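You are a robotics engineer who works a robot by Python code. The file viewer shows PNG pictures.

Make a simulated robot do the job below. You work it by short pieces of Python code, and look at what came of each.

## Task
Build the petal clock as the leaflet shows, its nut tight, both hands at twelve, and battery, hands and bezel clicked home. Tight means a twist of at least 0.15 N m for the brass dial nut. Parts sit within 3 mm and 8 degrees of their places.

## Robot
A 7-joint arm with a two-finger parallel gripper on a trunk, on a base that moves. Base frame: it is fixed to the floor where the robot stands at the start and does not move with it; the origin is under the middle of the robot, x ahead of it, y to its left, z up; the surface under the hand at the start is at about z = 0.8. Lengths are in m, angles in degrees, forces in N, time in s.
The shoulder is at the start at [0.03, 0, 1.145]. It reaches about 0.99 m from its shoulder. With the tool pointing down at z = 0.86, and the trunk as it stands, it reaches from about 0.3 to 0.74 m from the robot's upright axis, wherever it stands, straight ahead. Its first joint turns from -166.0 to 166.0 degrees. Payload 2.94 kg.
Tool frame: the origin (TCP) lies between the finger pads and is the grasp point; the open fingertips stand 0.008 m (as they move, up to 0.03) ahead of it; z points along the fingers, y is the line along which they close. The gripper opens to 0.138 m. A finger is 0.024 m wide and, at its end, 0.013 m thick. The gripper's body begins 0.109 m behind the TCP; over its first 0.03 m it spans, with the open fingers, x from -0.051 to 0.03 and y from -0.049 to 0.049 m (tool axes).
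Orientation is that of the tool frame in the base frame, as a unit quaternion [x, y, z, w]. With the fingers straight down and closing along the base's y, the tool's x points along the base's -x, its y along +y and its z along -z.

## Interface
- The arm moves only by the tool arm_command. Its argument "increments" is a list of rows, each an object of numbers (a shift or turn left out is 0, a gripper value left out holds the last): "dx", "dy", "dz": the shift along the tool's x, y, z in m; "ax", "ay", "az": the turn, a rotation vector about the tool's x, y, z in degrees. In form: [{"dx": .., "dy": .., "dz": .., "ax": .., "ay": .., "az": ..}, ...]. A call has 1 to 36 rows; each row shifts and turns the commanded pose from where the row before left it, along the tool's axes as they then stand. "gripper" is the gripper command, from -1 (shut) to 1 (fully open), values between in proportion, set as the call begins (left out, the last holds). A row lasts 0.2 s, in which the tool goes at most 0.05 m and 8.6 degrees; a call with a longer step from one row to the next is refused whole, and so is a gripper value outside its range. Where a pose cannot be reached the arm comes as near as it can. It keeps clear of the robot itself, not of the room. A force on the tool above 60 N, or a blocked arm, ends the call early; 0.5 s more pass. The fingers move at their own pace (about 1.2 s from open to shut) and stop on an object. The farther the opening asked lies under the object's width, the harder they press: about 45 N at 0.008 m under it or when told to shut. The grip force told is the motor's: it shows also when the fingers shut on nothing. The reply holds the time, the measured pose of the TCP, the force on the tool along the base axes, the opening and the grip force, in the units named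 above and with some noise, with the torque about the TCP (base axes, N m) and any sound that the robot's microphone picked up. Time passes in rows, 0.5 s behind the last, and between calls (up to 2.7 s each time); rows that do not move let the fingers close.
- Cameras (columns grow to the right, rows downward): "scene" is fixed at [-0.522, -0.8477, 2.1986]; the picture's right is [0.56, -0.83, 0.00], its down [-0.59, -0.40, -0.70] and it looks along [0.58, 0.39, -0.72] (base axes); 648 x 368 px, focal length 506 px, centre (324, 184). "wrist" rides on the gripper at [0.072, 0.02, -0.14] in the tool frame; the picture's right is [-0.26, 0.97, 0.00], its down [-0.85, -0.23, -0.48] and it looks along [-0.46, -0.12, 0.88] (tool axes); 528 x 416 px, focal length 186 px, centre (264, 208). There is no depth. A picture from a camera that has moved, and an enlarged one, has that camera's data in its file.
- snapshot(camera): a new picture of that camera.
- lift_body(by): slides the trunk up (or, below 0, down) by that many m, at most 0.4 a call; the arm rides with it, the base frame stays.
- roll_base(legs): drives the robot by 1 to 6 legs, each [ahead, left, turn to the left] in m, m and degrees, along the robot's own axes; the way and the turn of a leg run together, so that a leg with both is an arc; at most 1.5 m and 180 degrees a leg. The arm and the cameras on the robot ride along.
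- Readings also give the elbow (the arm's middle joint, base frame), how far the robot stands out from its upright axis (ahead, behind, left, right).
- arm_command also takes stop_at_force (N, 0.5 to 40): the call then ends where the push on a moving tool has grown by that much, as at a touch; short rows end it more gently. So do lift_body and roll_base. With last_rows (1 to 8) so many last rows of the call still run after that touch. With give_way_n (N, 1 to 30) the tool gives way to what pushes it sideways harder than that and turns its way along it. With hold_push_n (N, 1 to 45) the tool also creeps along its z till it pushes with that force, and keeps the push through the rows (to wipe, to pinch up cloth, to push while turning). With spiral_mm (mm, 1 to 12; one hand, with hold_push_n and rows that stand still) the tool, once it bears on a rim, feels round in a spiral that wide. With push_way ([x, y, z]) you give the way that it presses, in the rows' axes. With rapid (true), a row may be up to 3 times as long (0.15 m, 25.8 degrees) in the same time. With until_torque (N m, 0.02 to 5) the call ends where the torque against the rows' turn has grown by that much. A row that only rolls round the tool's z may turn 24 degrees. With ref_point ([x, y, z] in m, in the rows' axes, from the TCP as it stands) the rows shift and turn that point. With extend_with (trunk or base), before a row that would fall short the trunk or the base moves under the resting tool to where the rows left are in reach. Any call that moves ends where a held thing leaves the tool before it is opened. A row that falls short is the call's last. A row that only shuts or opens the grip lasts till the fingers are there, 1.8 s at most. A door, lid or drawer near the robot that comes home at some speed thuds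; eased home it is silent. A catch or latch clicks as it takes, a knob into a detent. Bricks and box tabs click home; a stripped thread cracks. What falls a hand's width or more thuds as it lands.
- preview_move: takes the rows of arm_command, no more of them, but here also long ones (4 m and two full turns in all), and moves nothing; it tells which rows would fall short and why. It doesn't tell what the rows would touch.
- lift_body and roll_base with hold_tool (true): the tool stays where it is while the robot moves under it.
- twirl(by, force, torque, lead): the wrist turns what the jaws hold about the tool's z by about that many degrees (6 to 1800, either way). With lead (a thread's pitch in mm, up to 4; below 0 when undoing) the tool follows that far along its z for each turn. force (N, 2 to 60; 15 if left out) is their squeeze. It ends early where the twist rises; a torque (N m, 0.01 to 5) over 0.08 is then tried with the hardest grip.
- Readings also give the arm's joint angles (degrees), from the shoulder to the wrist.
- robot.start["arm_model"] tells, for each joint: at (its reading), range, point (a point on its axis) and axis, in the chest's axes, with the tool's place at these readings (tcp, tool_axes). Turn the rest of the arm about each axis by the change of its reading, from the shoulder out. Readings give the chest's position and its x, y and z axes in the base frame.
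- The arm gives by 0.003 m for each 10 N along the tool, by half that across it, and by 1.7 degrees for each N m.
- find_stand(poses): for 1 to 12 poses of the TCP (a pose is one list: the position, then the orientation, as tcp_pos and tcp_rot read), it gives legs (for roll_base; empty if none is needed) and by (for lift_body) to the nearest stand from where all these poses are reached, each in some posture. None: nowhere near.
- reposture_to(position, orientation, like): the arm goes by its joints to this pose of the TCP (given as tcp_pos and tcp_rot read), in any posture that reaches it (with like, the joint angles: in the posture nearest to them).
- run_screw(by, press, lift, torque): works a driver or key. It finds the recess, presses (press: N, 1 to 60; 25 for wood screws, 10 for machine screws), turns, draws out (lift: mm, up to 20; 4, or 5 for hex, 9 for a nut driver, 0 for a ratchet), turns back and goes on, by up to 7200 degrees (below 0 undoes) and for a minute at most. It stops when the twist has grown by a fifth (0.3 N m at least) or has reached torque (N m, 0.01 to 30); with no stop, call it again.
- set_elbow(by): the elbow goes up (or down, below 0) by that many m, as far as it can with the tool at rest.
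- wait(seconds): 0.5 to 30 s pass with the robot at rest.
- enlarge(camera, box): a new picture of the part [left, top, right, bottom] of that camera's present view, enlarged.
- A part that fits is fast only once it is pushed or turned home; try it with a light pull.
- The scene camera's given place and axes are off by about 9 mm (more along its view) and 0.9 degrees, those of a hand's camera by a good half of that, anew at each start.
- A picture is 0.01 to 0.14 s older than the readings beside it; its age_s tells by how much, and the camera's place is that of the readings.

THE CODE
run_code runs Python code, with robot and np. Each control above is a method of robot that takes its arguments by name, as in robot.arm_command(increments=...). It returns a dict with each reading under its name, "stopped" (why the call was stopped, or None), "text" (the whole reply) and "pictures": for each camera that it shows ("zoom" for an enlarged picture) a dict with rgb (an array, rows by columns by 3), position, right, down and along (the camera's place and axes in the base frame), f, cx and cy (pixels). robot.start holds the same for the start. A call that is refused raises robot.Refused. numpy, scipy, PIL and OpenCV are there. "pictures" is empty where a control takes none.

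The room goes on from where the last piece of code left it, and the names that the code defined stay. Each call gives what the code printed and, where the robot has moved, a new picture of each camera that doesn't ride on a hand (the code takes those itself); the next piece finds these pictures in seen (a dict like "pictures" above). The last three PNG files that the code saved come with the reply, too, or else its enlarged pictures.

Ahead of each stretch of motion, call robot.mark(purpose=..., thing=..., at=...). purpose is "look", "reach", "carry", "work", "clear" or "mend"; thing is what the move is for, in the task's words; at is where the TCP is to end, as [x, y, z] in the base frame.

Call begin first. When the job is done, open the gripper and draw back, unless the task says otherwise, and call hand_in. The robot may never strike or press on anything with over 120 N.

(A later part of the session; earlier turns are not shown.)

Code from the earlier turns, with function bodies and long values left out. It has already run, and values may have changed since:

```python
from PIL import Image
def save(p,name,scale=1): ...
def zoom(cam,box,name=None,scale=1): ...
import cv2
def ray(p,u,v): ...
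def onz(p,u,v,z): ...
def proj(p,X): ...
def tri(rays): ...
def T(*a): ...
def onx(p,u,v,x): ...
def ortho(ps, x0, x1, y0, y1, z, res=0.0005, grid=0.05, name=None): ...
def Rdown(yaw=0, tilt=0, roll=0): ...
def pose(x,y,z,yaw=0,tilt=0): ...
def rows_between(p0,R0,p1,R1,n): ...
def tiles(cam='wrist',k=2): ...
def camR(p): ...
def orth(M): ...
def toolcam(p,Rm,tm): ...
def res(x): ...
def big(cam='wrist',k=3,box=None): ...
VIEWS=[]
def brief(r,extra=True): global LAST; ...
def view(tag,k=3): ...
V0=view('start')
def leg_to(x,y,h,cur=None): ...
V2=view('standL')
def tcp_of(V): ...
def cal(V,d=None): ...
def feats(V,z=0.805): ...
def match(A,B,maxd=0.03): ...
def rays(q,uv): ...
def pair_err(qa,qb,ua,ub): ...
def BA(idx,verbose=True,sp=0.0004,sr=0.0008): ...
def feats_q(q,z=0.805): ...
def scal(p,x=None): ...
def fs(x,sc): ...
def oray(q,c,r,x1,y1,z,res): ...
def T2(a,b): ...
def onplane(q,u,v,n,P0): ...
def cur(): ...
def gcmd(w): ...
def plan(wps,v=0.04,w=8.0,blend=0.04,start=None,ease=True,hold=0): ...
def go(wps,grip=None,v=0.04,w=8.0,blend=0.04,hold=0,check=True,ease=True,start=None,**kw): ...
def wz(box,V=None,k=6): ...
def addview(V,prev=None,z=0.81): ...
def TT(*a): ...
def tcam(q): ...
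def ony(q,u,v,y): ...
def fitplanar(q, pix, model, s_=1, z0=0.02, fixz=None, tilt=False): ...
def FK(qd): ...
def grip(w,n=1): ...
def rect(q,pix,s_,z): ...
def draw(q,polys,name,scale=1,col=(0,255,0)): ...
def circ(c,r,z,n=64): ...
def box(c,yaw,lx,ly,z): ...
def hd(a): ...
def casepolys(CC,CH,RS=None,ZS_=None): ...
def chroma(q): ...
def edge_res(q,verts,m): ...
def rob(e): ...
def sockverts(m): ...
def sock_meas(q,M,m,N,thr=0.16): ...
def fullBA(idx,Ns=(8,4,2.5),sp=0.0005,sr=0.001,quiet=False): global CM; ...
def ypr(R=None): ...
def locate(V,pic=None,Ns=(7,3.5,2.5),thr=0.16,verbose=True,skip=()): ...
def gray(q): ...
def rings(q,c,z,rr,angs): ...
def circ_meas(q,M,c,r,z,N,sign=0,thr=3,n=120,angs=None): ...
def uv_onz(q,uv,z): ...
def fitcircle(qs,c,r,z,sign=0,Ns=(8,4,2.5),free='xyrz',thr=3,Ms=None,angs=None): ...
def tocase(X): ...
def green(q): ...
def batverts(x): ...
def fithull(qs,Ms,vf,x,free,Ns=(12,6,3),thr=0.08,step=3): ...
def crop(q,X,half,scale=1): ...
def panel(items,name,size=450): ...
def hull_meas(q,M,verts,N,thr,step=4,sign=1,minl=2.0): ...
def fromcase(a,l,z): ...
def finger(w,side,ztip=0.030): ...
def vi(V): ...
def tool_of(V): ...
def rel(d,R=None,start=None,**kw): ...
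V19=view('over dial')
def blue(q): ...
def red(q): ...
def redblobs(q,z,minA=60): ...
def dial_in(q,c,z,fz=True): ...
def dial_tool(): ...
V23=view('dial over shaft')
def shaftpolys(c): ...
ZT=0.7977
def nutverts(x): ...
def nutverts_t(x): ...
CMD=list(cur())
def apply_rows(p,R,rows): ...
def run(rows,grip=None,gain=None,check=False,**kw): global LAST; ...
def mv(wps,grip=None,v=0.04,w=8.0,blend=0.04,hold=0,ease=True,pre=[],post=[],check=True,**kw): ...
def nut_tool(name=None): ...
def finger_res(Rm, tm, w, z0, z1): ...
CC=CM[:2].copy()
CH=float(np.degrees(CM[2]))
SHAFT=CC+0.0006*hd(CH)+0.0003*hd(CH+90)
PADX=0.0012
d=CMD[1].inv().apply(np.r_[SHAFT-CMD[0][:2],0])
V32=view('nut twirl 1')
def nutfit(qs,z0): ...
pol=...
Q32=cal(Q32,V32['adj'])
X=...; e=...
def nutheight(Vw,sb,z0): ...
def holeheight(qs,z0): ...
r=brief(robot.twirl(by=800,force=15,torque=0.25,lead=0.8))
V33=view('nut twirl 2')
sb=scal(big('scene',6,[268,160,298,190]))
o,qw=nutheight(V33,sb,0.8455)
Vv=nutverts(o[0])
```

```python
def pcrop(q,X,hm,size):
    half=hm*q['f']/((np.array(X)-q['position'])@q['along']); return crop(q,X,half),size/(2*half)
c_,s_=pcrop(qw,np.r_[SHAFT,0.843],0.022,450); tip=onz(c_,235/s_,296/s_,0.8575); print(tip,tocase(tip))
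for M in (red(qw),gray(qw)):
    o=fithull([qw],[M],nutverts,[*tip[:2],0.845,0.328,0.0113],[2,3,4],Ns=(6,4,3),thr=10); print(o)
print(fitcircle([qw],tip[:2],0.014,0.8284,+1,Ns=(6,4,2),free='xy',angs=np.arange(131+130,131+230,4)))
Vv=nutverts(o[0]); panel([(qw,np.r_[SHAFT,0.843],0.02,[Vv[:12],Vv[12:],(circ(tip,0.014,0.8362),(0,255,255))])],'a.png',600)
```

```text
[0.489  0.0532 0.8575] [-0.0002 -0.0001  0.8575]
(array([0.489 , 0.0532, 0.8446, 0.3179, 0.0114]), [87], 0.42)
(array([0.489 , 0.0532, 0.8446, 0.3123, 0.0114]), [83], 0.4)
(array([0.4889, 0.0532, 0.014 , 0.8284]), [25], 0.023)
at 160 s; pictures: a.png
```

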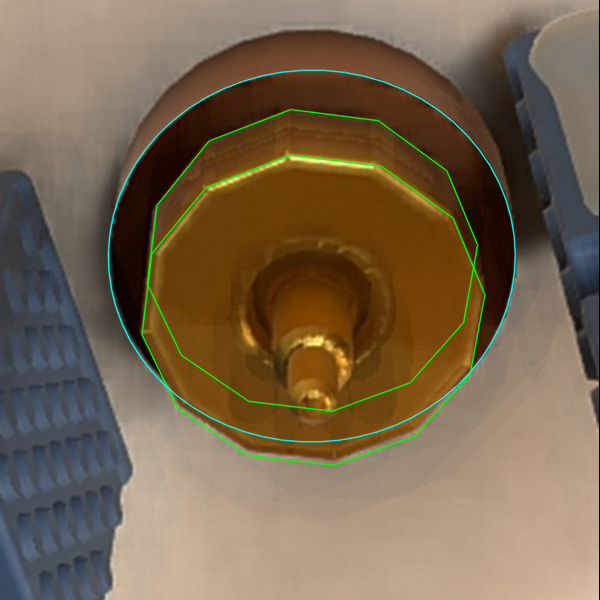

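```python
r=brief(robot.twirl(by=400,force=15,torque=0.25,lead=0.8)); CMD[:]=list(cur()); print(r['joint angles'])
V34=view('nut twirl 3'); pt,R=locate(V34); sb=scal(big('scene',6,[255,155,315,215]))
qw=wz([235,160,315,235]); best=None
for a0 in (0,10,20):
    o=fithull([qw],[red(qw)],nutverts,[*tip[:2],0.8442,np.radians(a0),0.0114],[0,1,3],Ns=(6,4,3),thr=10)
    if best is None or o[2]<best[2]: best=o
print(best); Vv=nutverts(best[0]); panel([(qw,np.r_[SHAFT,0.843],0.022,[Vv[:12],Vv[12:]]),(sb,np.r_[SHAFT,0.83],0.1,[])],'a.png',550)
```

```text
t 181.5 p [0.4876, 0.0539, 0.868] ypr [178.28  -0.11   0.46] F [0.2, -0.5, -0.4] T [0.02, 0.01, 0.02] open 0.0323 gf 0.0 | stop: the twist at the wrist rose to the torque asked for | mean force: [0.02, -0.1, 0.11] / fingers rolled: 155.0 / strokes: 3 / stopped: the twist at the wrist rose to the torque asked for
[-35.2, 17.2, -53.9, 131.0, 20.9, 40.3, 134.2]
locate 375 [0.3075 0.6384] adj [ 0.0459 -0.0163 -0.0416] [ 0.7901 -0.7157  0.2736] tool [0.4884 0.0532 0.8683] [178.2393  -0.0928   0.4136]
(array([0.4891, 0.053 , 0.8442, 0.3581, 0.0114]), [114], 0.44)
at 182 s; pictures: scene, a.png
```

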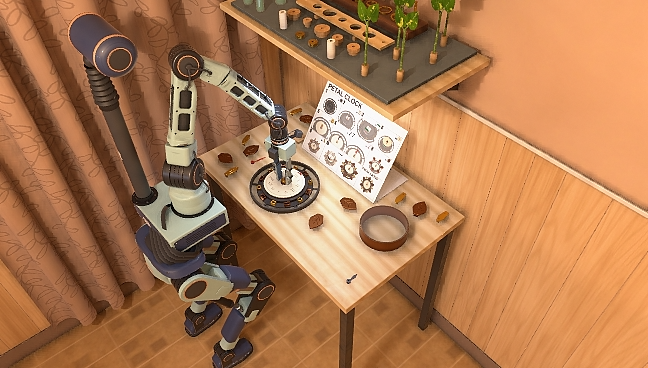

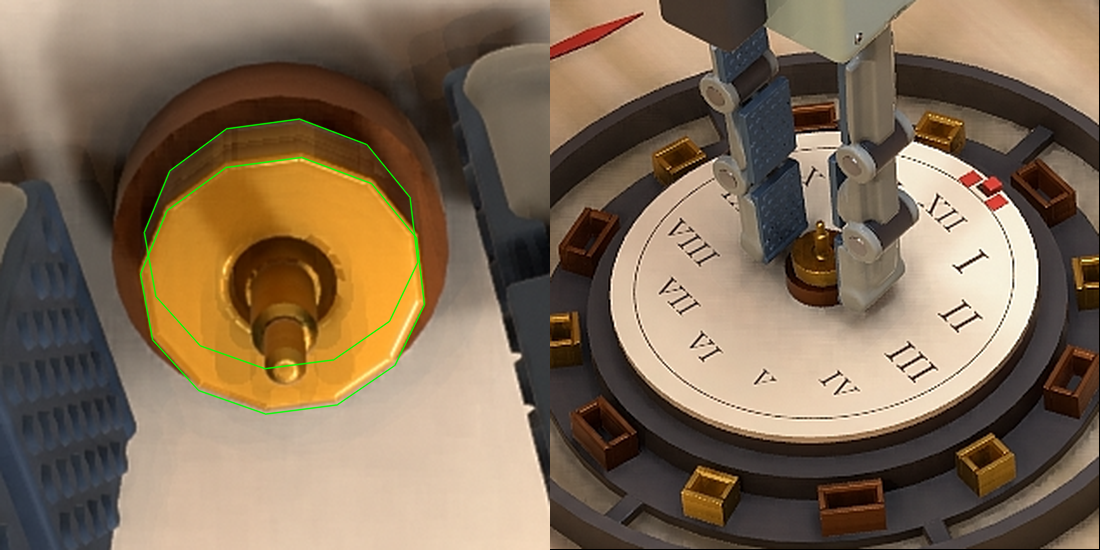

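```python
r=run([dict(dz=-0.0012,az=7.7,dx=float(CMD[1].inv().apply([0.0009,-0.0002,0])[0]),dy=float(CMD[1].inv().apply([0.0009,-0.0002,0])[1]))],gain=0)
r=run([dict(dz=0.0)],grip=0.014,gain=0)
r=run([dict(az=0.5)]*24,until_torque=0.22,gain=0); print(r['text'].split('\n')[-3:])
V35=view('nut check',k=1); qw=wz([235,160,315,235]); save(qw,'a.png')
```

```text
t 182.1 p [0.4899, 0.0528, 0.8695] ypr [170.83   0.05   0.69] err [ 1.4 -0.9  0.3] F [1.0, -0.3, -0.2] T [0.0, 0.0, -0.02] open 0.0323 gf 0.0 |  | 
t 183.2 p [0.4899, 0.0528, 0.8694] ypr [170.83   0.05   0.69] err [ 1.4 -0.9  0.2] F [-0.4, 0.8, -0.7] T [0.0, -0.02, -0.02] open 0.0221 gf 35.1 |  | mean force: [0.02, -0.09, -0.18]
t 184.7 p [0.4899, 0.053, 0.8694] ypr [169.45   0.06   0.68] err [0. 0. 0.] F [1.2, 0.3, 0.2] T [0.01, -0.04, 0.02] open 0.0221 gf 35.3 | stopped in row 5: the torque grew by the amount asked; the c | 
['chest position: [0.1535, 0.2216, 1.0475]', 'chest axes: [[0.9712, -0.2384, -0.0001], [0.2384, 0.9712, 0.0], [0.0001, 0.0, 1.0]]', 'stopped in row 5: the torque grew by the amount asked; the commanded pose is now the measured one']
at 185 s; pictures: scene, a.png
```

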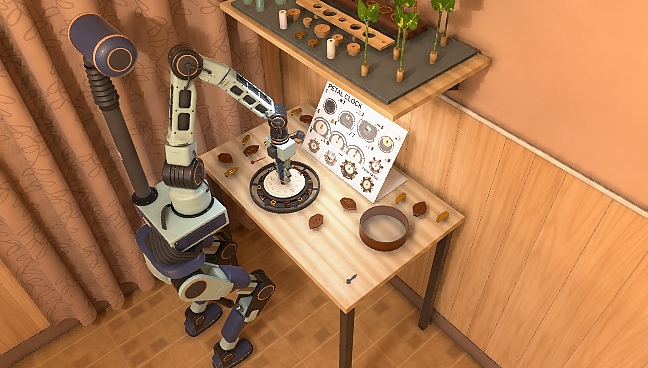

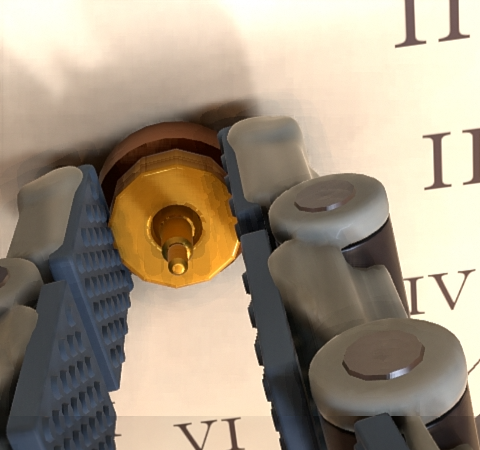

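```python
sh=scal(big('scene',6,[338,266,366,292])); q19=cal(V19); q2=cal(V2)
ims=[ortho(q,0.25,0.32,-0.40,-0.355,0.8037,res=0.00012,grid=0.01) for q in (q19,sh,cal(V0))]
Image.fromarray(np.hstack(ims)).save('a.png')
sm=scal(big('scene',6,[244,150,272,170])); save(sm,'b.png',4)
```

```text
at 185 s; pictures: a.png, b.png
```

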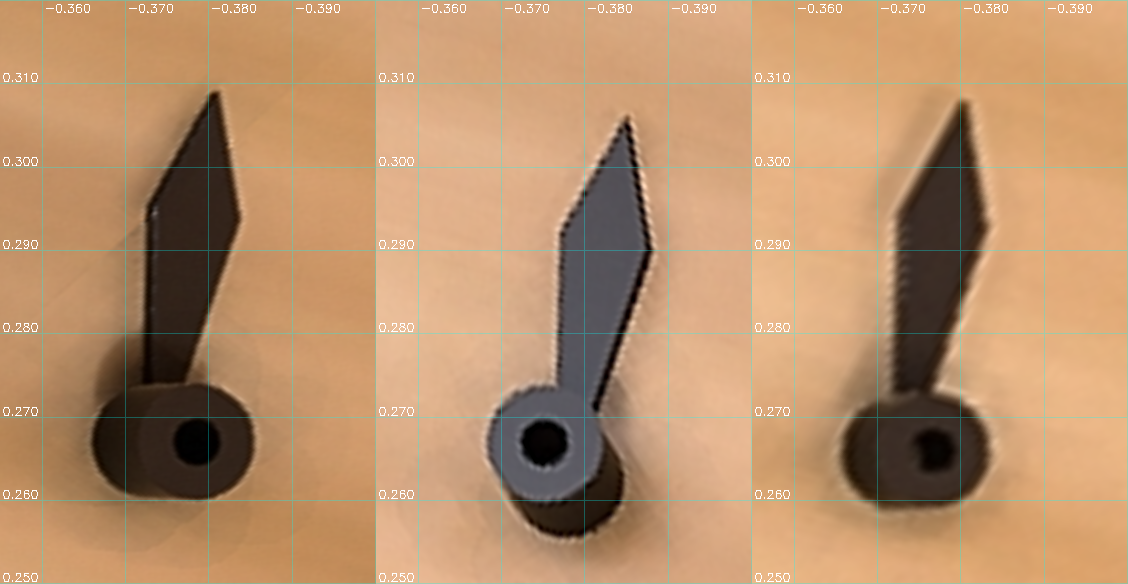

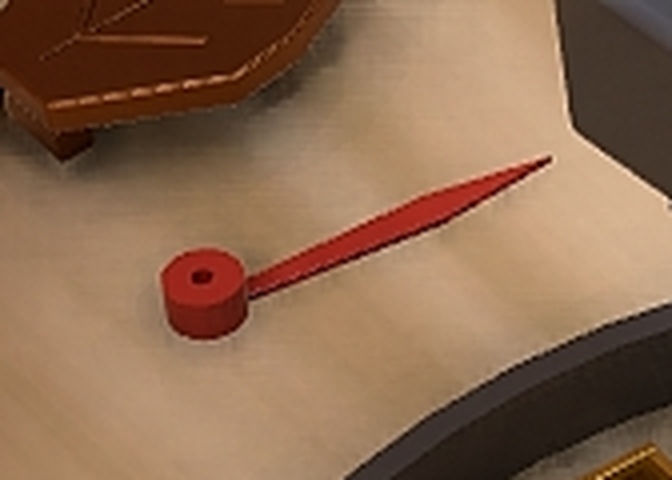

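```python
robot.mark(purpose='clear',thing='brass dial nut',at=[*SHAFT,0.905])
HC=np.array([0.2660,-0.3762]); HH=-11.3; Rh=Rdown(HH); tg=HC-Rh.apply([PADX,0,0])[:2]
p=CMD[0]
r=mv([([p[0],p[1],0.90],None)],grip=0.028,v=0.02,pre=[dict(dz=0.0)])
robot.mark(purpose='reach',thing='hour hand',at=[*tg,0.83])
p=CMD[0]; mid=(p[:2]+tg)/2+[0.02,0]
r=mv([([*mid,0.915],Rdown(-100)),([*tg,0.89],Rh),([*tg,0.848],Rh)],w=8.5,blend=0.03,hold=1); print(r['joint angles'],r['elbow'])
V36=view('over hour hand',k=1); Q36=wz([230,150,310,235])
def handfit(q,c,z,hole,tool=False,M=None,sign=+1):
    M=gray(q) if M is None else M; s=1 if tool else -1
    def vf(x):
        t=np.linspace(0,2*np.pi,24,endpoint=False); ring=np.stack([0.007*np.cos(t),0.007*np.sin(t),0*t],1)
        return np.vstack([ring+x[:3],ring+x[:3]+[0,0,s*0.008]])
    o=fithull([q],[-sign*M],vf,[*c,z],[0,1],Ns=(14,6,3),thr=10)
    return o,vf(o[0])
o,Vv=handfit(Q36,HC,ZT+0.008,0.00275); print(o); draw(Q36,[Vv[:24],Vv[24:]],'a.png',1.5)
```

```text
t 186.2 p [0.4881, 0.0534, 0.9001] ypr [169.45   0.18   0.67] err [-1.8  0.4  0.1] F [-0.3, 0.3, -0.6] T [0.01, -0.03, 0.03] open 0.0281 gf 0.0 |  | 
t 191.6 p [0.2691, -0.3766, 0.8472] ypr [-11.25  -0.11   0.01] err [ 1.9 -0.2 -0.8] F [-0.9, -0.6, -0.1] T [-0.03, -0.03, 0.01] open 0.0281 gf 0.1 |  | 
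[58.0, 46.9, -16.7, 75.9, 14.4, 59.3, -79.6] [0.2636, -0.0569, 1.2689]
(array([ 0.2666, -0.3762,  0.8057]), [72], 0.12)
at 192 s; pictures: scene, a.png
```

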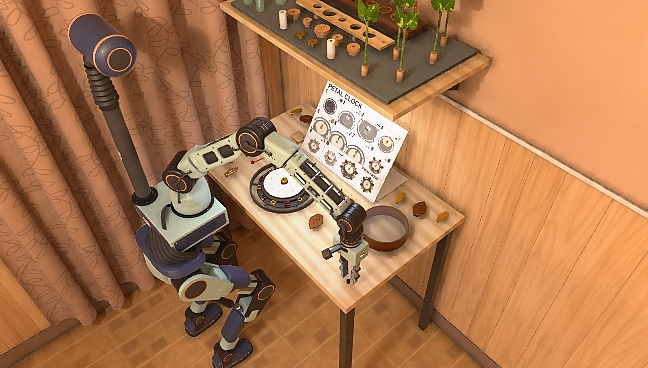

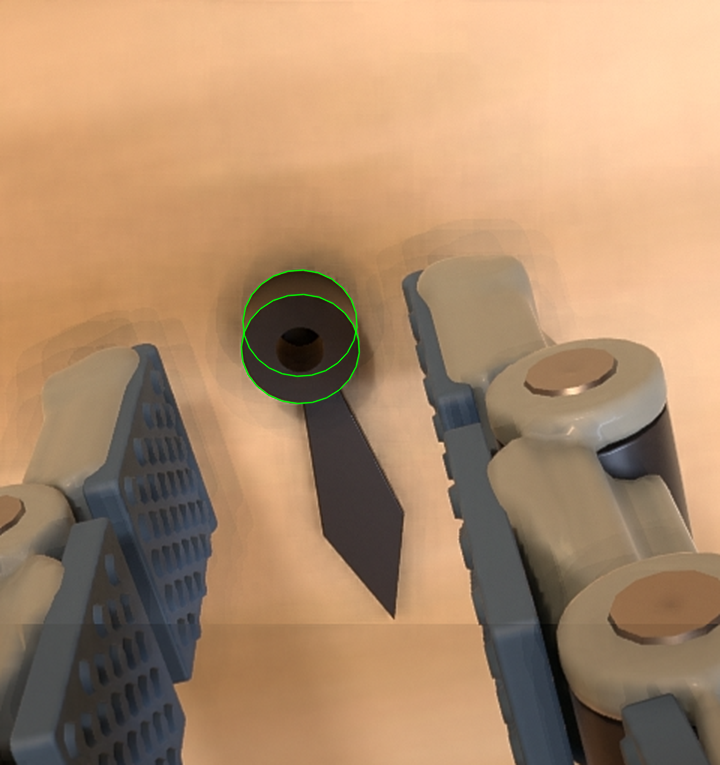

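```python
hc=o[0][:2]; t_=onz(Q36,394/1.5,618/1.5,0.799)[:2]-hc; HH=np.degrees(np.arctan2(t_[1],t_[0])); print(HH,np.linalg.norm(t_))
Rh=Rdown(HH); tg=(hc+HC)/2-Rh.apply([PADX,0,0])[:2]
r=mv([([*tg,0.840],Rh),([*tg,0.834],Rh)],v=0.004,blend=0,ease=False,post=[dict(dz=0.001)]*8,stop_at_force=3,grip=0.021)
r=run([dict(dz=-0.0003),dict(dz=0.0)],grip=0.0105)
def hand_tool(name=None,M=gray,sign=+1):
    V=view('h',k=1); q=tcam(wz([230,160,310,245])); VIEWS.pop()
    o,Vv=handfit(q,[PADX,0],0.0244,0,True,M(q),sign); print('hub in tool',o[0]*1000,o[1:])
    if name: draw(q,[Vv[:24],Vv[24:]],name)
    return o[0],q
x,qa=hand_tool()
robot.mark(purpose='carry',thing='hour hand',at=[*SHAFT,0.877])
p=CMD[0]
r=mv([([p[0],p[1],0.866],None),([*(p[:2]+(SHAFT-p[:2])*0.15),0.868],None)],v=0.013,blend=0.02)
x,qb=hand_tool(); Image.fromarray(np.hstack([qa['rgb'],qb['rgb']])).save('a.png')
```

```text
-10.123020257176279 0.043693502901396855
t 194.6 p [0.2673, -0.3763, 0.8297] ypr [-10.44  -0.22   0.13] err [-0.2  0.1  0. ] F [0.4, -0.6, 0.9] T [-0.01, -0.01, 0.03] open 0.0208 gf 0.1 | stopped in row 12: the force on the tool changed by as much  | 
t 195.3 p [0.2672, -0.3763, 0.8296] ypr [-9.87 -0.22  0.13] err [-0.2  0.1 -0.4] F [0.7, -0.4, -0.6] T [-0.01, 0.01, -0.02] open 0.014 gf 15.4 |  | 
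hub in tool [ 1.4681 -0.2461 24.4   ] ([50], 0.3)
t 197.6 p [0.3015, -0.3115, 0.8663] ypr [-9.87 -0.23  0.02] err [ 0.7  0.4 -1.7] F [0.1, 0.6, 0.1] T [0.02, 0.01, -0.03] open 0.014 gf 15.2 |  | 
hub in tool [ 1.4576 -0.2029 24.4   ] ([53], 0.17)
at 198 s; pictures: scene, a.png
```

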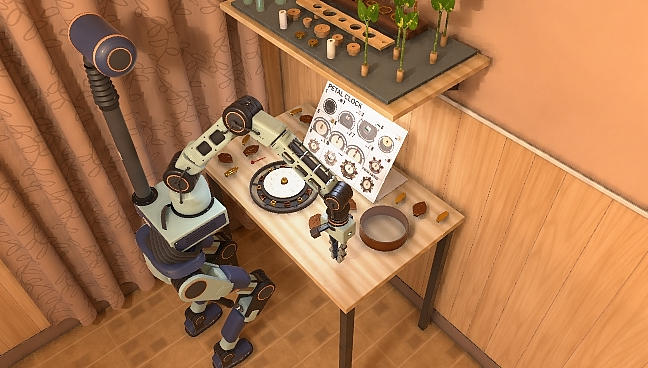

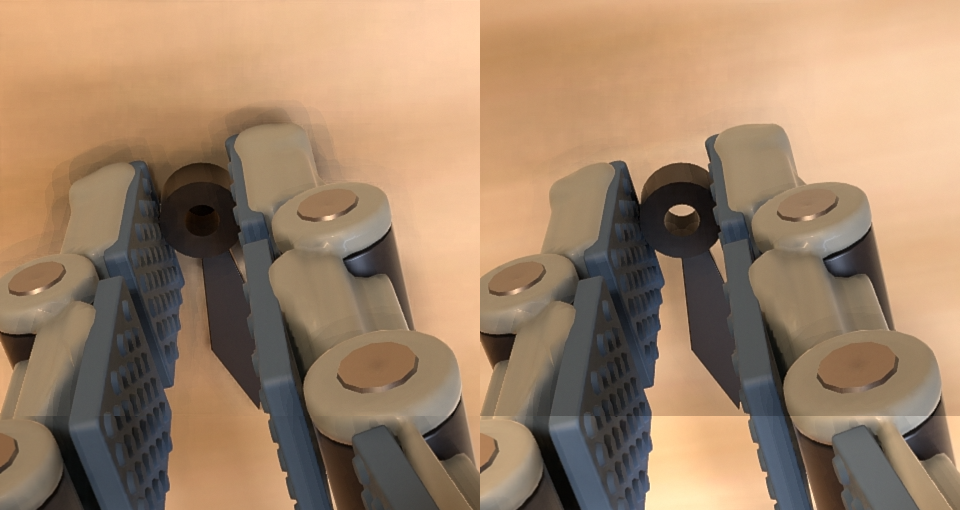

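```python
xh=np.array([0.00163,-0.00015,0.0240]); t_=onz(qb,261,406,0.0308)[:2]-xh[:2]; ang=np.degrees(np.arctan2(t_[1],-t_[0])); print('blade in tool',ang,np.linalg.norm(t_))
SHAFT=np.array([0.4890,0.0532]); Rs=Rdown(CH-0.5-ang); tg=SHAFT-Rs.apply(xh)[:2]; p=CMD[0]
r=mv([([*(p[:2]+(tg-p[:2])*0.6),0.902],Rs),([*tg,0.902],Rs),([*tg,0.895],Rs)],v=0.017,blend=0.03,hold=1)
V37=view('hour over shaft'); pt,R=locate(V37); c=pt+R.apply(xh); print(tocase(c),'d',SHAFT-c[:2])
def hubpolys(c,hole): return [(circ(c,0.007,c[2],32),(255,0,0)),(circ(c,0.007,c[2]-0.008,32),(255,0,255)),(circ(c,hole,c[2],24),(255,0,0))]
def shaftpolys(c): return [(circ(c,0.0015,0.8575,24),(0,255,0)),(circ(c,0.0025,0.8506,24),(0,255,255)),(circ(c,0.0114,0.8442,48),(255,255,255))]
Q37=wz([235,160,315,235]); sb=scal(big('scene',6,[268,160,298,190])); pol=hubpolys(c,0.00275)+shaftpolys(SHAFT)
panel([(Q37,c,0.022,pol),(sb,c-[0,0,0.012],0.026,pol)],'a.png',600)
```

```text
blade in tool -0.6487162505885095 0.043263577009538305
t 203.4 p [0.4909, 0.0534, 0.8938] ypr [-17.38   0.     0.  ] err [ 0.3  0.5 -1.2] F [-0.2, -0.7, -0.1] T [0.0, 0.0, 0.02] open 0.014 gf 16.0 |  | 
locate 390 [0.4137 0.8802] adj [-0.0273  0.001  -0.0108] [-0.416   0.2731  0.5632] tool [0.4905 0.0537 0.8944] [-17.3898  -0.0072  -0.0264]
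[-0.0005  0.0006  0.8704] d [ 0.0001 -0.0008]
at 203 s; pictures: scene, a.png
```

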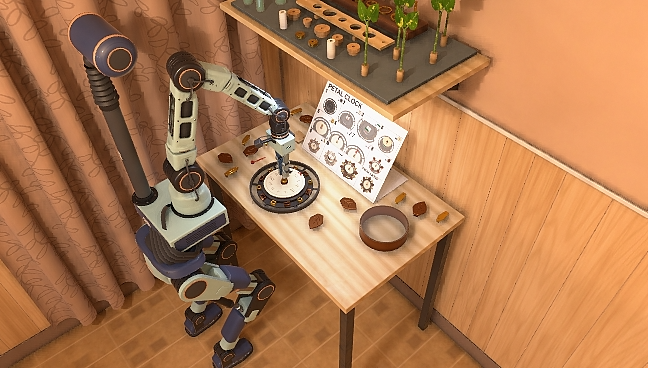

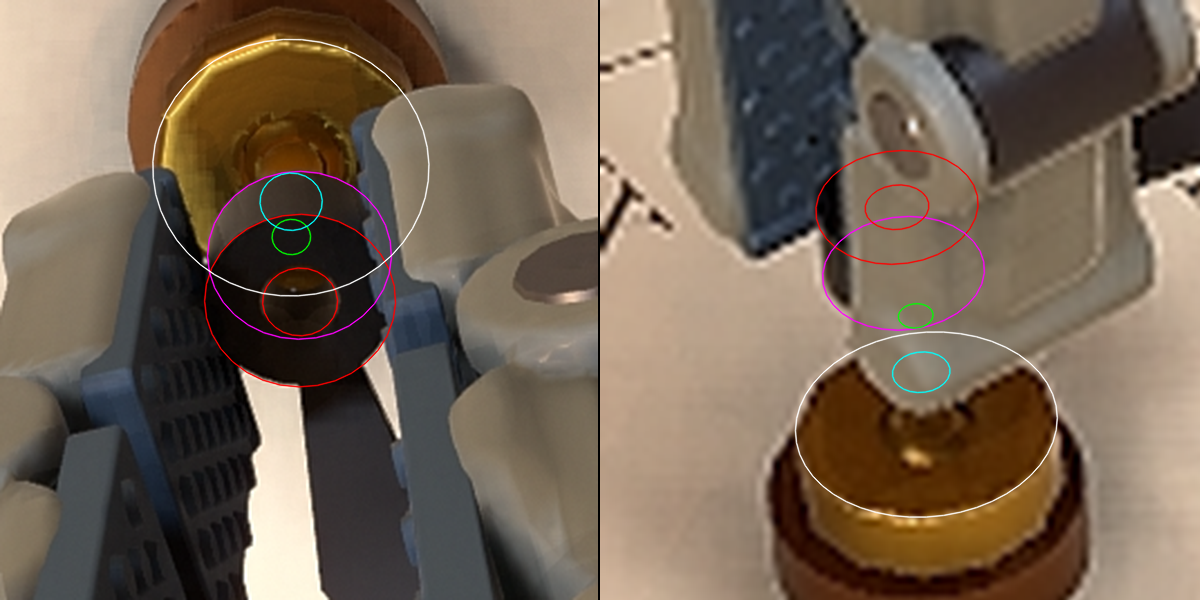

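```python
p=CMD[0]; d=(SHAFT-c[:2])*0.7
r=mv([(p+np.r_[d,-0.002],None),(p+np.r_[d,-0.0098],None)],v=0.002,blend=0,ease=False,hold=1,gain=0)
V38=view('hour at shaft'); pt,R=locate(V38); c=pt+R.apply(xh); print(tocase(c),'d',SHAFT-c[:2])
Q38=wz([235,160,315,235]); pol=hubpolys(c,0.00275)+shaftpolys(SHAFT)
panel([(Q38,c,0.015,pol)],'a.png',500)
```

```text
t 204.8 p [0.49, 0.0526, 0.8834] ypr [-17.38   0.     0.  ] err [-0.8  0.1 -1.4] F [0.0, 0.4, -0.7] T [0.0, -0.01, 0.0] open 0.014 gf 14.9 |  | 
locate 397 [0.4107 0.7664] adj [-0.0368  0.0035 -0.0113] [1.2513 0.7706 1.4766] tool [0.4913 0.0534 0.8849] [-17.3903  -0.0076  -0.0362]
[0.0003 0.0005 0.8609] d [-0.0006 -0.0005]
at 205 s; pictures: scene, a.png
```

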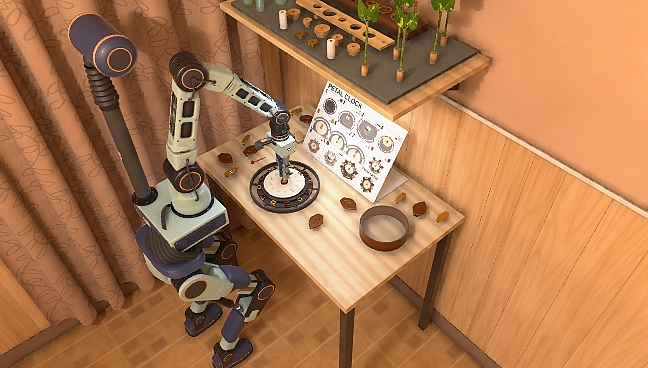

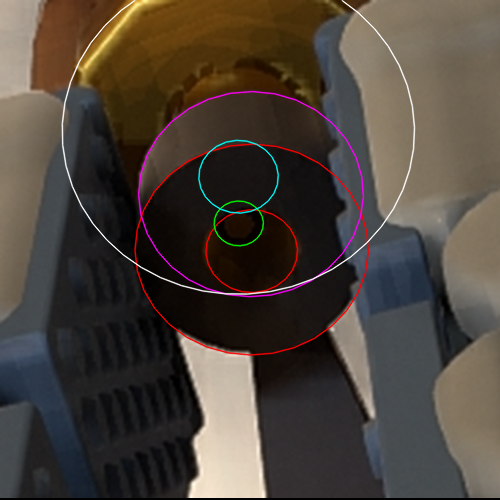

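```python
robot.mark(purpose='work',thing='hour hand',at=[*SHAFT,0.876])
p=CMD[0]; d=(SHAFT-c[:2])*0.9
r=mv([(p+np.r_[d,-0.0005],None),(p+np.r_[d,-0.012],None)],v=0.001,blend=0,ease=False,stop_at_force=4,gain=0)
V39=view('hour down'); pt,R=locate(V39); c=pt+R.apply(xh); print(tocase(c),'d',SHAFT-c[:2])
Q39=wz([235,160,315,235]); pol=hubpolys(c,0.00275)+shaftpolys(SHAFT); sb=scal(big('scene',6,[268,160,298,190]))
panel([(Q39,c,0.018,pol),(sb,c-[0,0,0.006],0.024,pol)],'a.png',500)
```

```text
t 207.8 p [0.4903, 0.0527, 0.8757] ypr [-17.36   0.     0.  ] err [0.1 0.7 0. ] F [0.8, -0.2, 0.1] T [0.02, -0.06, 0.04] open 0.014 gf 14.9 | stopped in row 12: the force on the tool changed by as much  | heard: snap
locate 416 [0.3921 0.7563] adj [-0.0369 -0.0025  0.0152] [0.34   0.113  0.3725] tool [0.4906 0.0528 0.8761] [-17.3465  -0.0134  -0.0344]
[-0.0001 -0.0002  0.8521] d [-0.      0.0001]
at 208 s; pictures: scene, a.png
```

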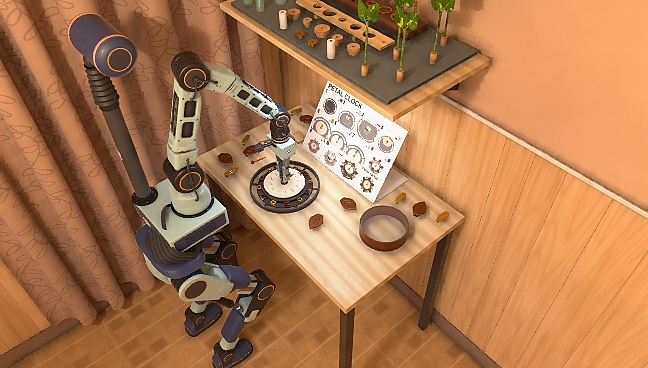

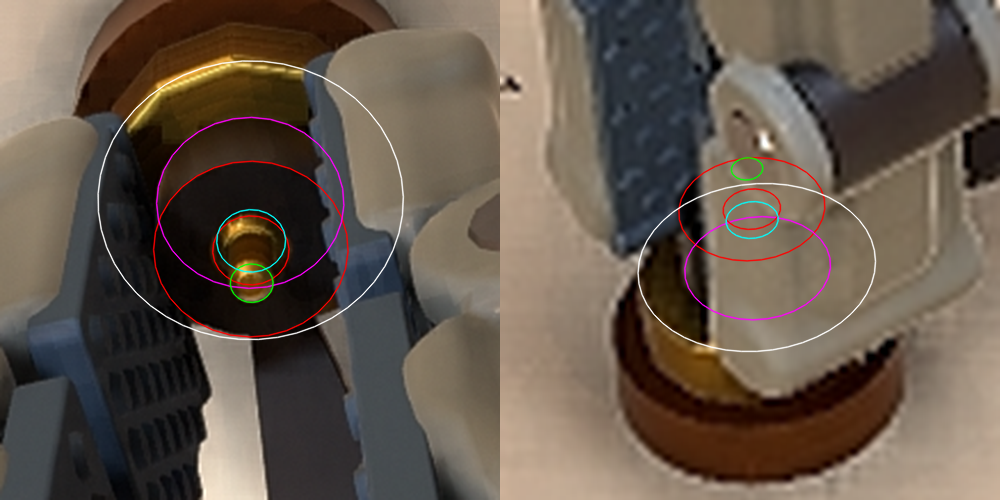

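```python
r=run([dict(dz=-0.0007)]*2+[dict(dz=0.0)]*3,gain=0)
V40=view('hour pull'); pt,R=locate(V40); c=pt+R.apply(xh); print(tocase(c))
Q40=wz([235,160,315,235]); Image.fromarray(np.hstack([Q39['rgb'],Q40['rgb']])).save('a.png')
qs_=[cal(V2),cal(V23),scal(sm)]; m0=onz(scal(sm),203/4,277/4,ZT+0.008); t_=onz(scal(sm),551/4,158/4,ZT+0.001); print(m0,t_,np.degrees(np.arctan2(*(t_-m0)[[1,0]])))
```

```text
t 208.8 p [0.4904, 0.0527, 0.8761] ypr [-17.36   0.     0.  ] err [ 0.2  0.7 -1. ] F [0.4, -0.9, -0.9] T [0.01, -0.03, 0.03] open 0.014 gf 15.3 |  | mean force: [0.88, 0.22, -1.36]
locate 417 [0.3803 0.8082] adj [-0.032   0.0002 -0.007 ] [0.3277 0.1255 0.4266] tool [0.4907 0.0528 0.8765] [-17.3687  -0.0094  -0.0307]
[ 0.     -0.0002  0.8525]
[0.5276 0.2468 0.8057] [0.5885 0.222  0.7987] -22.183757907281002
at 209 s; pictures: scene, a.png
```

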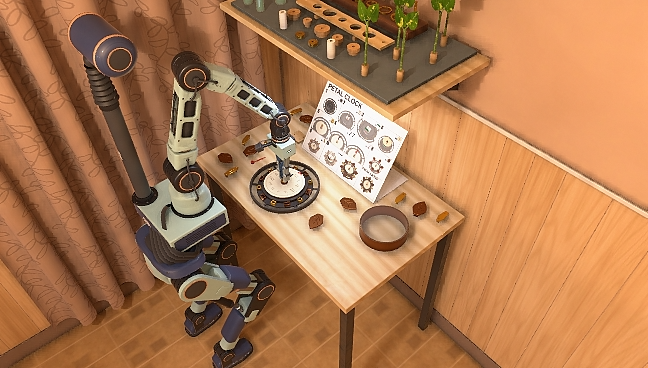

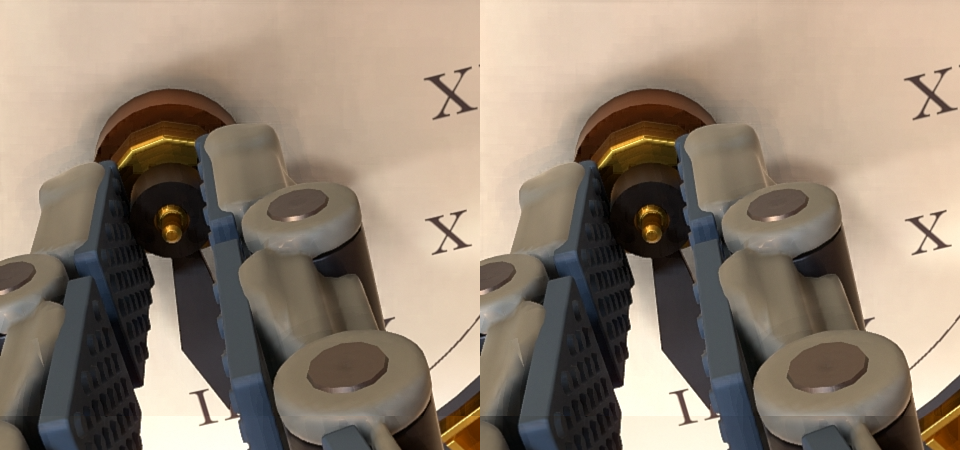

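```python
robot.mark(purpose='clear',thing='hour hand',at=[*SHAFT,0.90])
MC=m0[:2].copy(); MH=-22.2; Rh=Rdown(MH); tg=MC-Rh.apply([PADX,0,0])[:2]; p=CMD[0]
r=mv([([p[0],p[1],0.898],None)],grip=0.022,v=0.015,pre=[dict(dz=0.0008),dict(dz=0.0)])
robot.mark(purpose='reach',thing='minute hand',at=[*tg,0.83])
p=CMD[0]
r=mv([([*(p[:2]+(tg-p[:2])*0.4),0.903],Rh),([*tg,0.895],Rh),([*tg,0.856],Rh)],blend=0.03,hold=1)
V41=view('over minute hand'); pt,R=locate(V41); Q41=wz([215,140,345,265])
def grn(q): return cv2.GaussianBlur(np.asarray(q['rgb']).astype(np.float32)[...,1],(0,0),0.7)
o,Vv=handfit(Q41,MC,ZT+0.008,0,M=grn(Q41)); print(o)
def feet(c,R,w,z): return [(np.c_[(R.apply(np.array([[0.012,s*w/2,0],[-0.012,s*w/2,0],[-0.012,s*(w/2+0.013),0],[0.012,s*(w/2+0.013),0]]))+np.r_[c[:2],0])[:,:2],np.full(4,z)],(0,255,255)) for s in (-1,1)]
draw(Q41,[Vv[:24],Vv[24:]]+feet(o[0],Rh,0.022,0.815),'a.png',1)
sb=scal(big('scene',6,[262,160,308,200])); save(sb,'b.png',2.5)
```

```text
t 210.3 p [0.4887, 0.052, 0.8985] ypr [-17.36   0.     0.  ] err [-1.5 -0.   0.5] F [0.7, 1.2, -0.5] T [0.02, 0.01, 0.0] open 0.0226 gf 0.1 |  | 
t 212.3 p [0.5264, 0.2461, 0.8568] ypr [-21.9    0.2   -0.16] err [-2.3 -0.3  0.8] F [-0.2, 0.3, 0.6] T [0.02, 0.0, 0.01] open 0.0226 gf 0.1 |  | 
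locate 281 [0.4294 1.1089] adj [-0.0378  0.0893 -0.0489] [ 0.8597 -0.1741 -0.0754] tool [0.5273 0.2459 0.8567] [-21.9503   0.272   -0.2244]
(array([0.5272, 0.2466, 0.8057]), [74], 0.15)
at 212 s; pictures: scene, a.png, b.png
```

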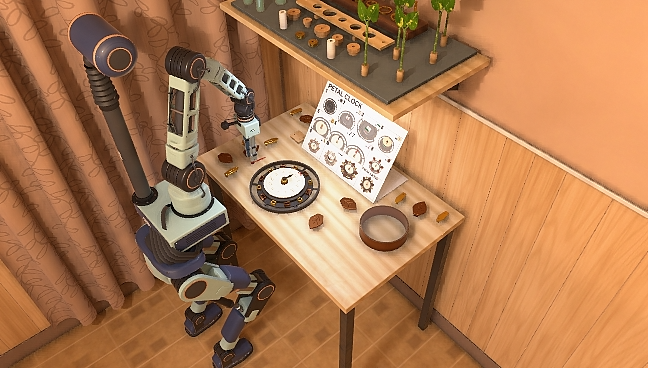

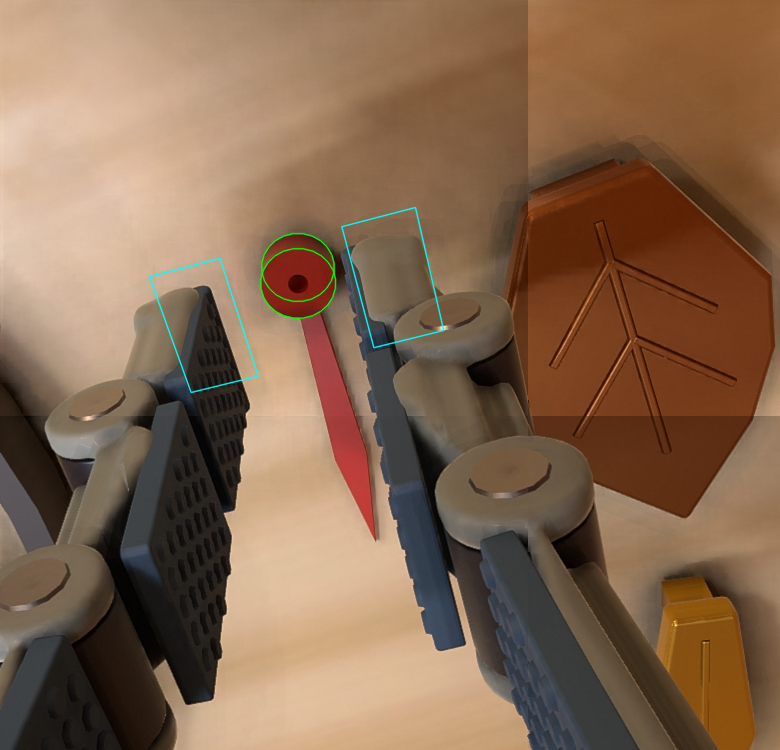

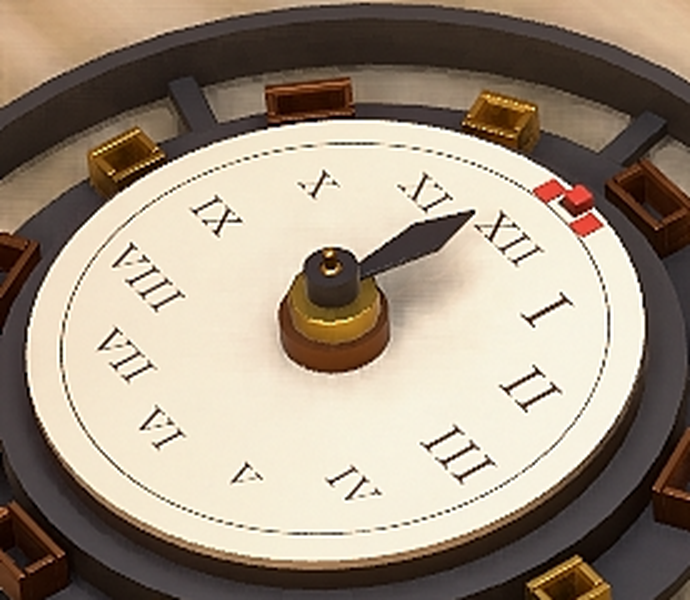

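```python
t_=onz(sb,476/2.5,211/2.5,0.8452)[:2]-SHAFT; print('hour hand vs case',np.degrees(np.arctan2(t_[1],t_[0]))-CH,np.linalg.norm(t_))
print('dial',fitcircle([sb],SHAFT,0.0779,0.8284,-1,Ns=(6,3,2),free='xy',Ms=[blue(sb)],thr=20))
hc=o[0][:2]; t_=onz(Q41,376,541,0.7987)[:2]-hc; MH=np.degrees(np.arctan2(t_[1],t_[0])); print(MH,np.linalg.norm(t_))
Rh=Rdown(MH); tg=hc-Rh.apply([PADX,0,0])[:2]
r=mv([([*tg,0.843],Rh),([*tg,0.834],Rh)],v=0.005,blend=0,ease=False,post=[dict(dz=0.001)]*8,stop_at_force=3)
r=run([dict(dz=-0.0003),dict(dz=0.0)],grip=0.0108)
x,qa=hand_tool(M=grn)
robot.mark(purpose='carry',thing='minute hand',at=[*SHAFT,0.884])
p=CMD[0]
r=mv([([p[0],p[1],0.866],None),([*(p[:2]+(SHAFT-p[:2])*0.15),0.872],None)],v=0.013,blend=0.02)
x,qb=hand_tool(M=grn); qc=tcam(wz([230,160,310,270])); save(qc,'a.png')
```

```text
hour hand vs case -0.40978996488354014 0.04383600881382076
dial (array([0.4886, 0.0536, 0.0779, 0.8284]), [118], 0.123)
-22.324898809526044 0.06573415492093795
t 215.1 p [0.5281, 0.2457, 0.8294] ypr [-22.49   0.09  -0.13] err [-0.2 -0.5  0. ] F [0.5, 0.1, -0.4] T [0.0, -0.01, 0.0] open 0.0226 gf 0.0 | stopped in row 12: the force on the tool changed by as much  | 
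t 215.9 p [0.5281, 0.2457, 0.8294] ypr [-22.49   0.09  -0.13] err [-0.1 -0.3 -0.3] F [0.4, 0.3, -1.1] T [-0.03, 0.0, -0.01] open 0.0139 gf 14.2 |  | 
hub in tool [ 1.3143 -0.2991 24.4   ] ([49], 0.49)
t 217.6 p [0.523, 0.2183, 0.8709] ypr [-22.49   0.11  -0.02] err [ 0.6  1.2 -1.1] F [0.5, -0.6, -0.1] T [-0.01, -0.03, 0.0] open 0.0139 gf 13.5 |  | 
hub in tool [ 1.2803 -0.172  24.4   ] ([59], 0.21)
at 218 s; pictures: scene, a.png
```

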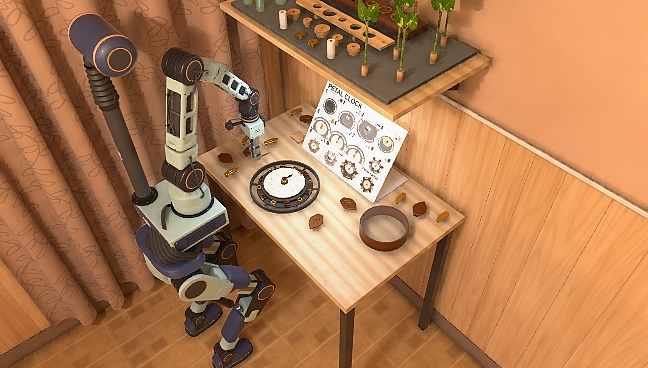

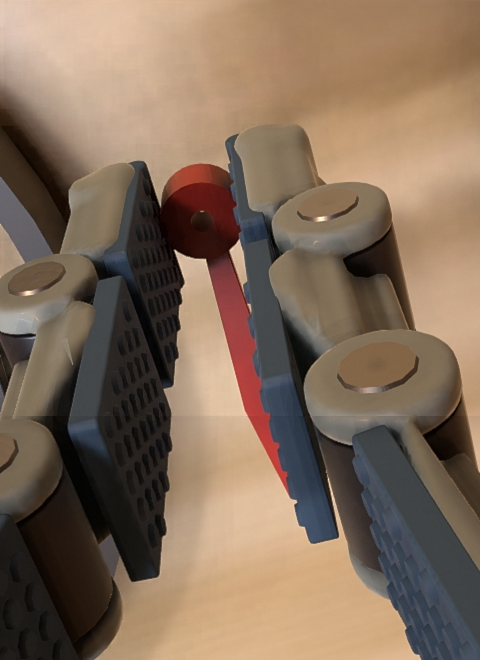

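```python
xm=np.array([0.00146,-0.00012,0.0240]); t_=onz(qc,291,501,0.031)[:2]-xm[:2]; ang=np.degrees(np.arctan2(t_[1],-t_[0])); print('blade in tool',ang,np.linalg.norm(t_))
Rs=Rdown(CH-0.4-np.clip(ang,-1,1)); tg=SHAFT-Rs.apply(xm)[:2]; p=CMD[0]
r=mv([([*(p[:2]+(tg-p[:2])*0.45),0.902],Rs),([*tg,0.902],Rs),([*tg,0.894],Rs)],v=0.015,blend=0.03,hold=1)
def axis_now(q):
    a=np.arange(CH+115,CH+246,3)
    h=fitcircle([q],SHAFT,0.0139,0.8284,+1,Ns=(6,3,2),free='xy',angs=a,Ms=[blue(q)],thr=15)
    return h
V42=view('minute over shaft'); pt,R=locate(V42); c=pt+R.apply(xm); Q42=wz([235,150,315,235]); print(tocase(c),'d',SHAFT-c[:2],axis_now(Q42))
sb=scal(big('scene',6,[268,160,298,190])); pol=hubpolys(c,0.0018)+shaftpolys(SHAFT)+[(circ(SHAFT,0.007,0.8522),(255,255,0))]
panel([(Q42,c-[0,0,0.008],0.022,pol),(sb,c-[0,0,0.012],0.026,pol)],'a.png',600)
```

```text
blade in tool -0.34386255175303937 0.06703273258017643
t 220.8 p [0.4916, 0.0534, 0.8925] ypr [-17.95  -0.02  -0.11] err [ 1.2  0.5 -1.5] F [-0.3, 0.0, 0.2] T [0.0, 0.04, -0.02] open 0.0139 gf 13.5 |  | 
locate 396 [0.4253 0.8092] adj [-0.0457 -0.0224  0.0264] [-0.3564 -0.5705 -0.0068] tool [0.4912 0.0528 0.8925] [-17.9188  -0.0532  -0.1497]
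[ 0.0007 -0.      0.8685] d [-0.0008  0.0001] (array([0.4885, 0.0534, 0.0139, 0.8284]), [44], 0.022)
at 221 s; pictures: scene, a.png
```

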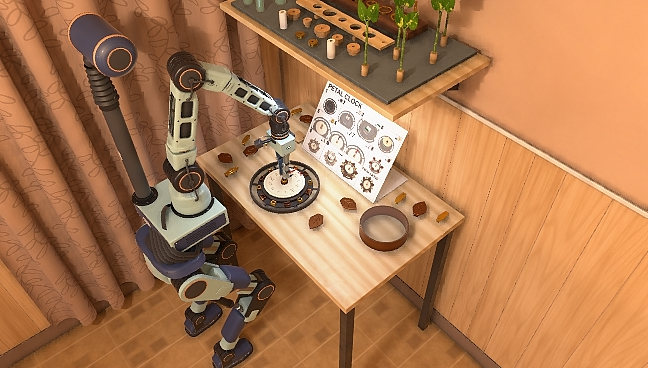

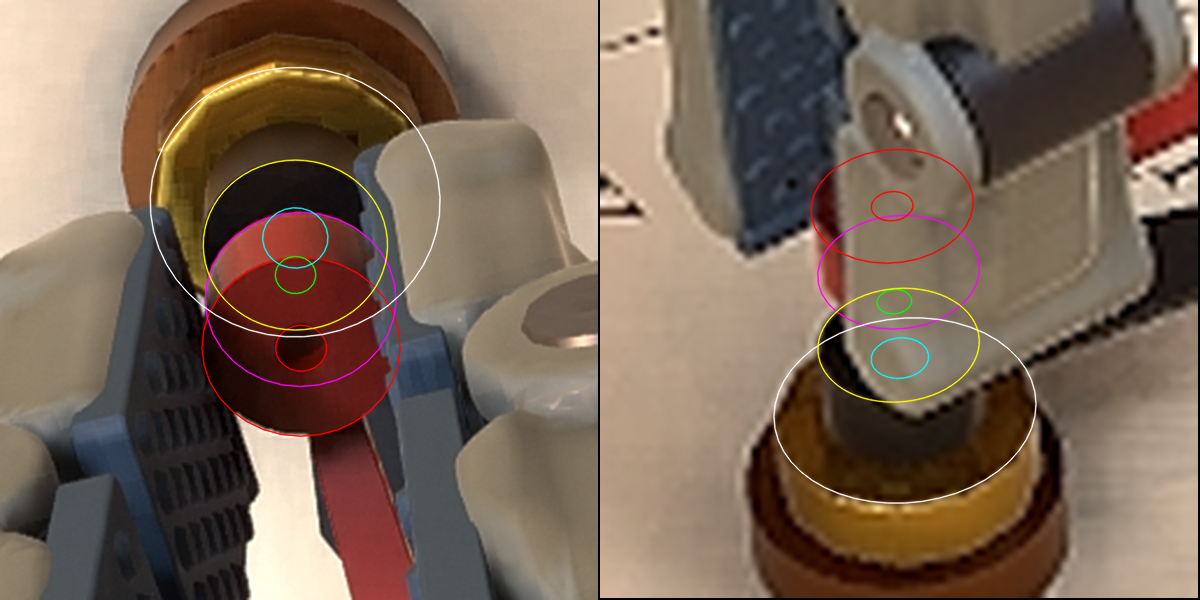

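```python
SHAFT=np.array([0.4888,0.0534]); p=CMD[0]; d=(SHAFT-c[:2])*0.9
r=mv([(p+np.r_[d,-0.0018],None)],v=0.001,blend=0,ease=False,hold=1,gain=0)
V43=view('minute at tip'); pt,R=locate(V43); c=pt+R.apply(xm); Q43=wz([235,150,315,235]); print(tocase(c),'d',SHAFT-c[:2],axis_now(Q43))
pol=hubpolys(c,0.0018)+[(circ(SHAFT,0.007,0.8522),(255,255,0)),(circ(SHAFT,0.007,0.8442),(255,255,255))]
panel([(Q43,c-[0,0,0.01],0.014,pol)],'a.png',500)
```

```text
t 221.7 p [0.491, 0.0537, 0.8922] ypr [-17.83  -0.02  -0.11] err [1.1 0.4 0.5] F [-1.0, 0.0, -1.2] T [0.0, -0.04, 0.02] open 0.0139 gf 13.6 |  | 
locate 397 [0.4298 0.7797] adj [-0.0381 -0.0221 -0.0314] [ 0.188  -0.573  -0.6914] tool [0.4912 0.0531 0.8915] [-17.8634  -0.0505  -0.1426]
[0.0005 0.0003 0.8675] d [-0.001  0.   ] (array([0.4885, 0.0534, 0.0139, 0.8284]), [44], 0.021)
at 222 s; pictures: scene, a.png
```

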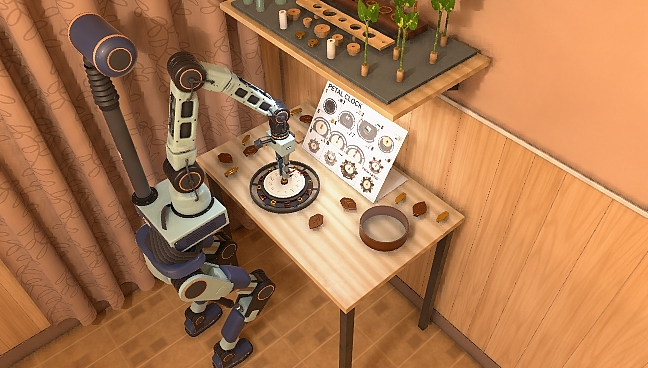

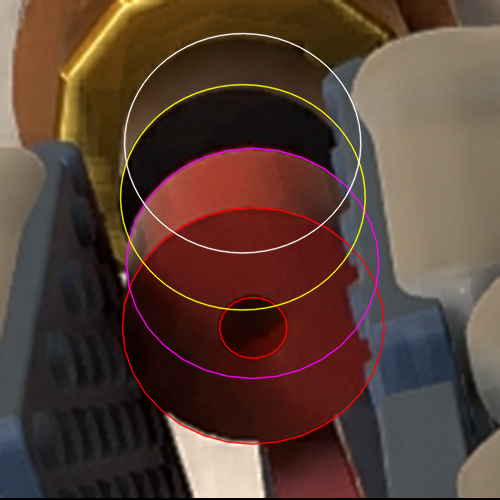

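```python
robot.mark(purpose='work',thing='minute hand',at=[*SHAFT,0.884])
SHAFT=np.array([0.4889,0.0534]); p=CMD[0]; d=(SHAFT-c[:2])*0.8
r=mv([(p+np.r_[d,-0.0004],None),(p+np.r_[d,-0.0115],None)],v=0.0008,blend=0,ease=False,stop_at_force=4,gain=0)
V44=view('minute down'); pt,R=locate(V44); c=pt+R.apply(xm); Q44=wz([235,150,315,235]); print(tocase(c),'d',SHAFT-c[:2],axis_now(Q44))
pol=hubpolys(c,0.0018)+[(circ(SHAFT,0.007,0.8522),(255,255,0)),(circ(SHAFT,0.007,0.8442),(255,255,255))]
panel([(Q44,c-[0,0,0.008],0.014,pol)],'a.png',500)
```

```text
t 224.8 p [0.49, 0.0523, 0.8843] ypr [-17.83  -0.02  -0.11] err [ 0.8 -1.   0. ] F [0.2, -0.2, 0.2] T [0.02, 0.04, 0.04] open 0.0139 gf 14.0 | stopped in row 13: the force on the tool changed by as much  | heard: snap
locate 400 [0.3995 0.7536] adj [-0.0368 -0.0192  0.0079] [0.3293 1.1009 0.2146] tool [0.4903 0.0534 0.8845] [-17.8241  -0.0473  -0.1424]
[-0.0004  0.0003  0.8605] d [-0.     -0.0003] (array([0.4885, 0.0539, 0.0139, 0.8284]), [44], 0.022)
at 225 s; pictures: scene, a.png
```

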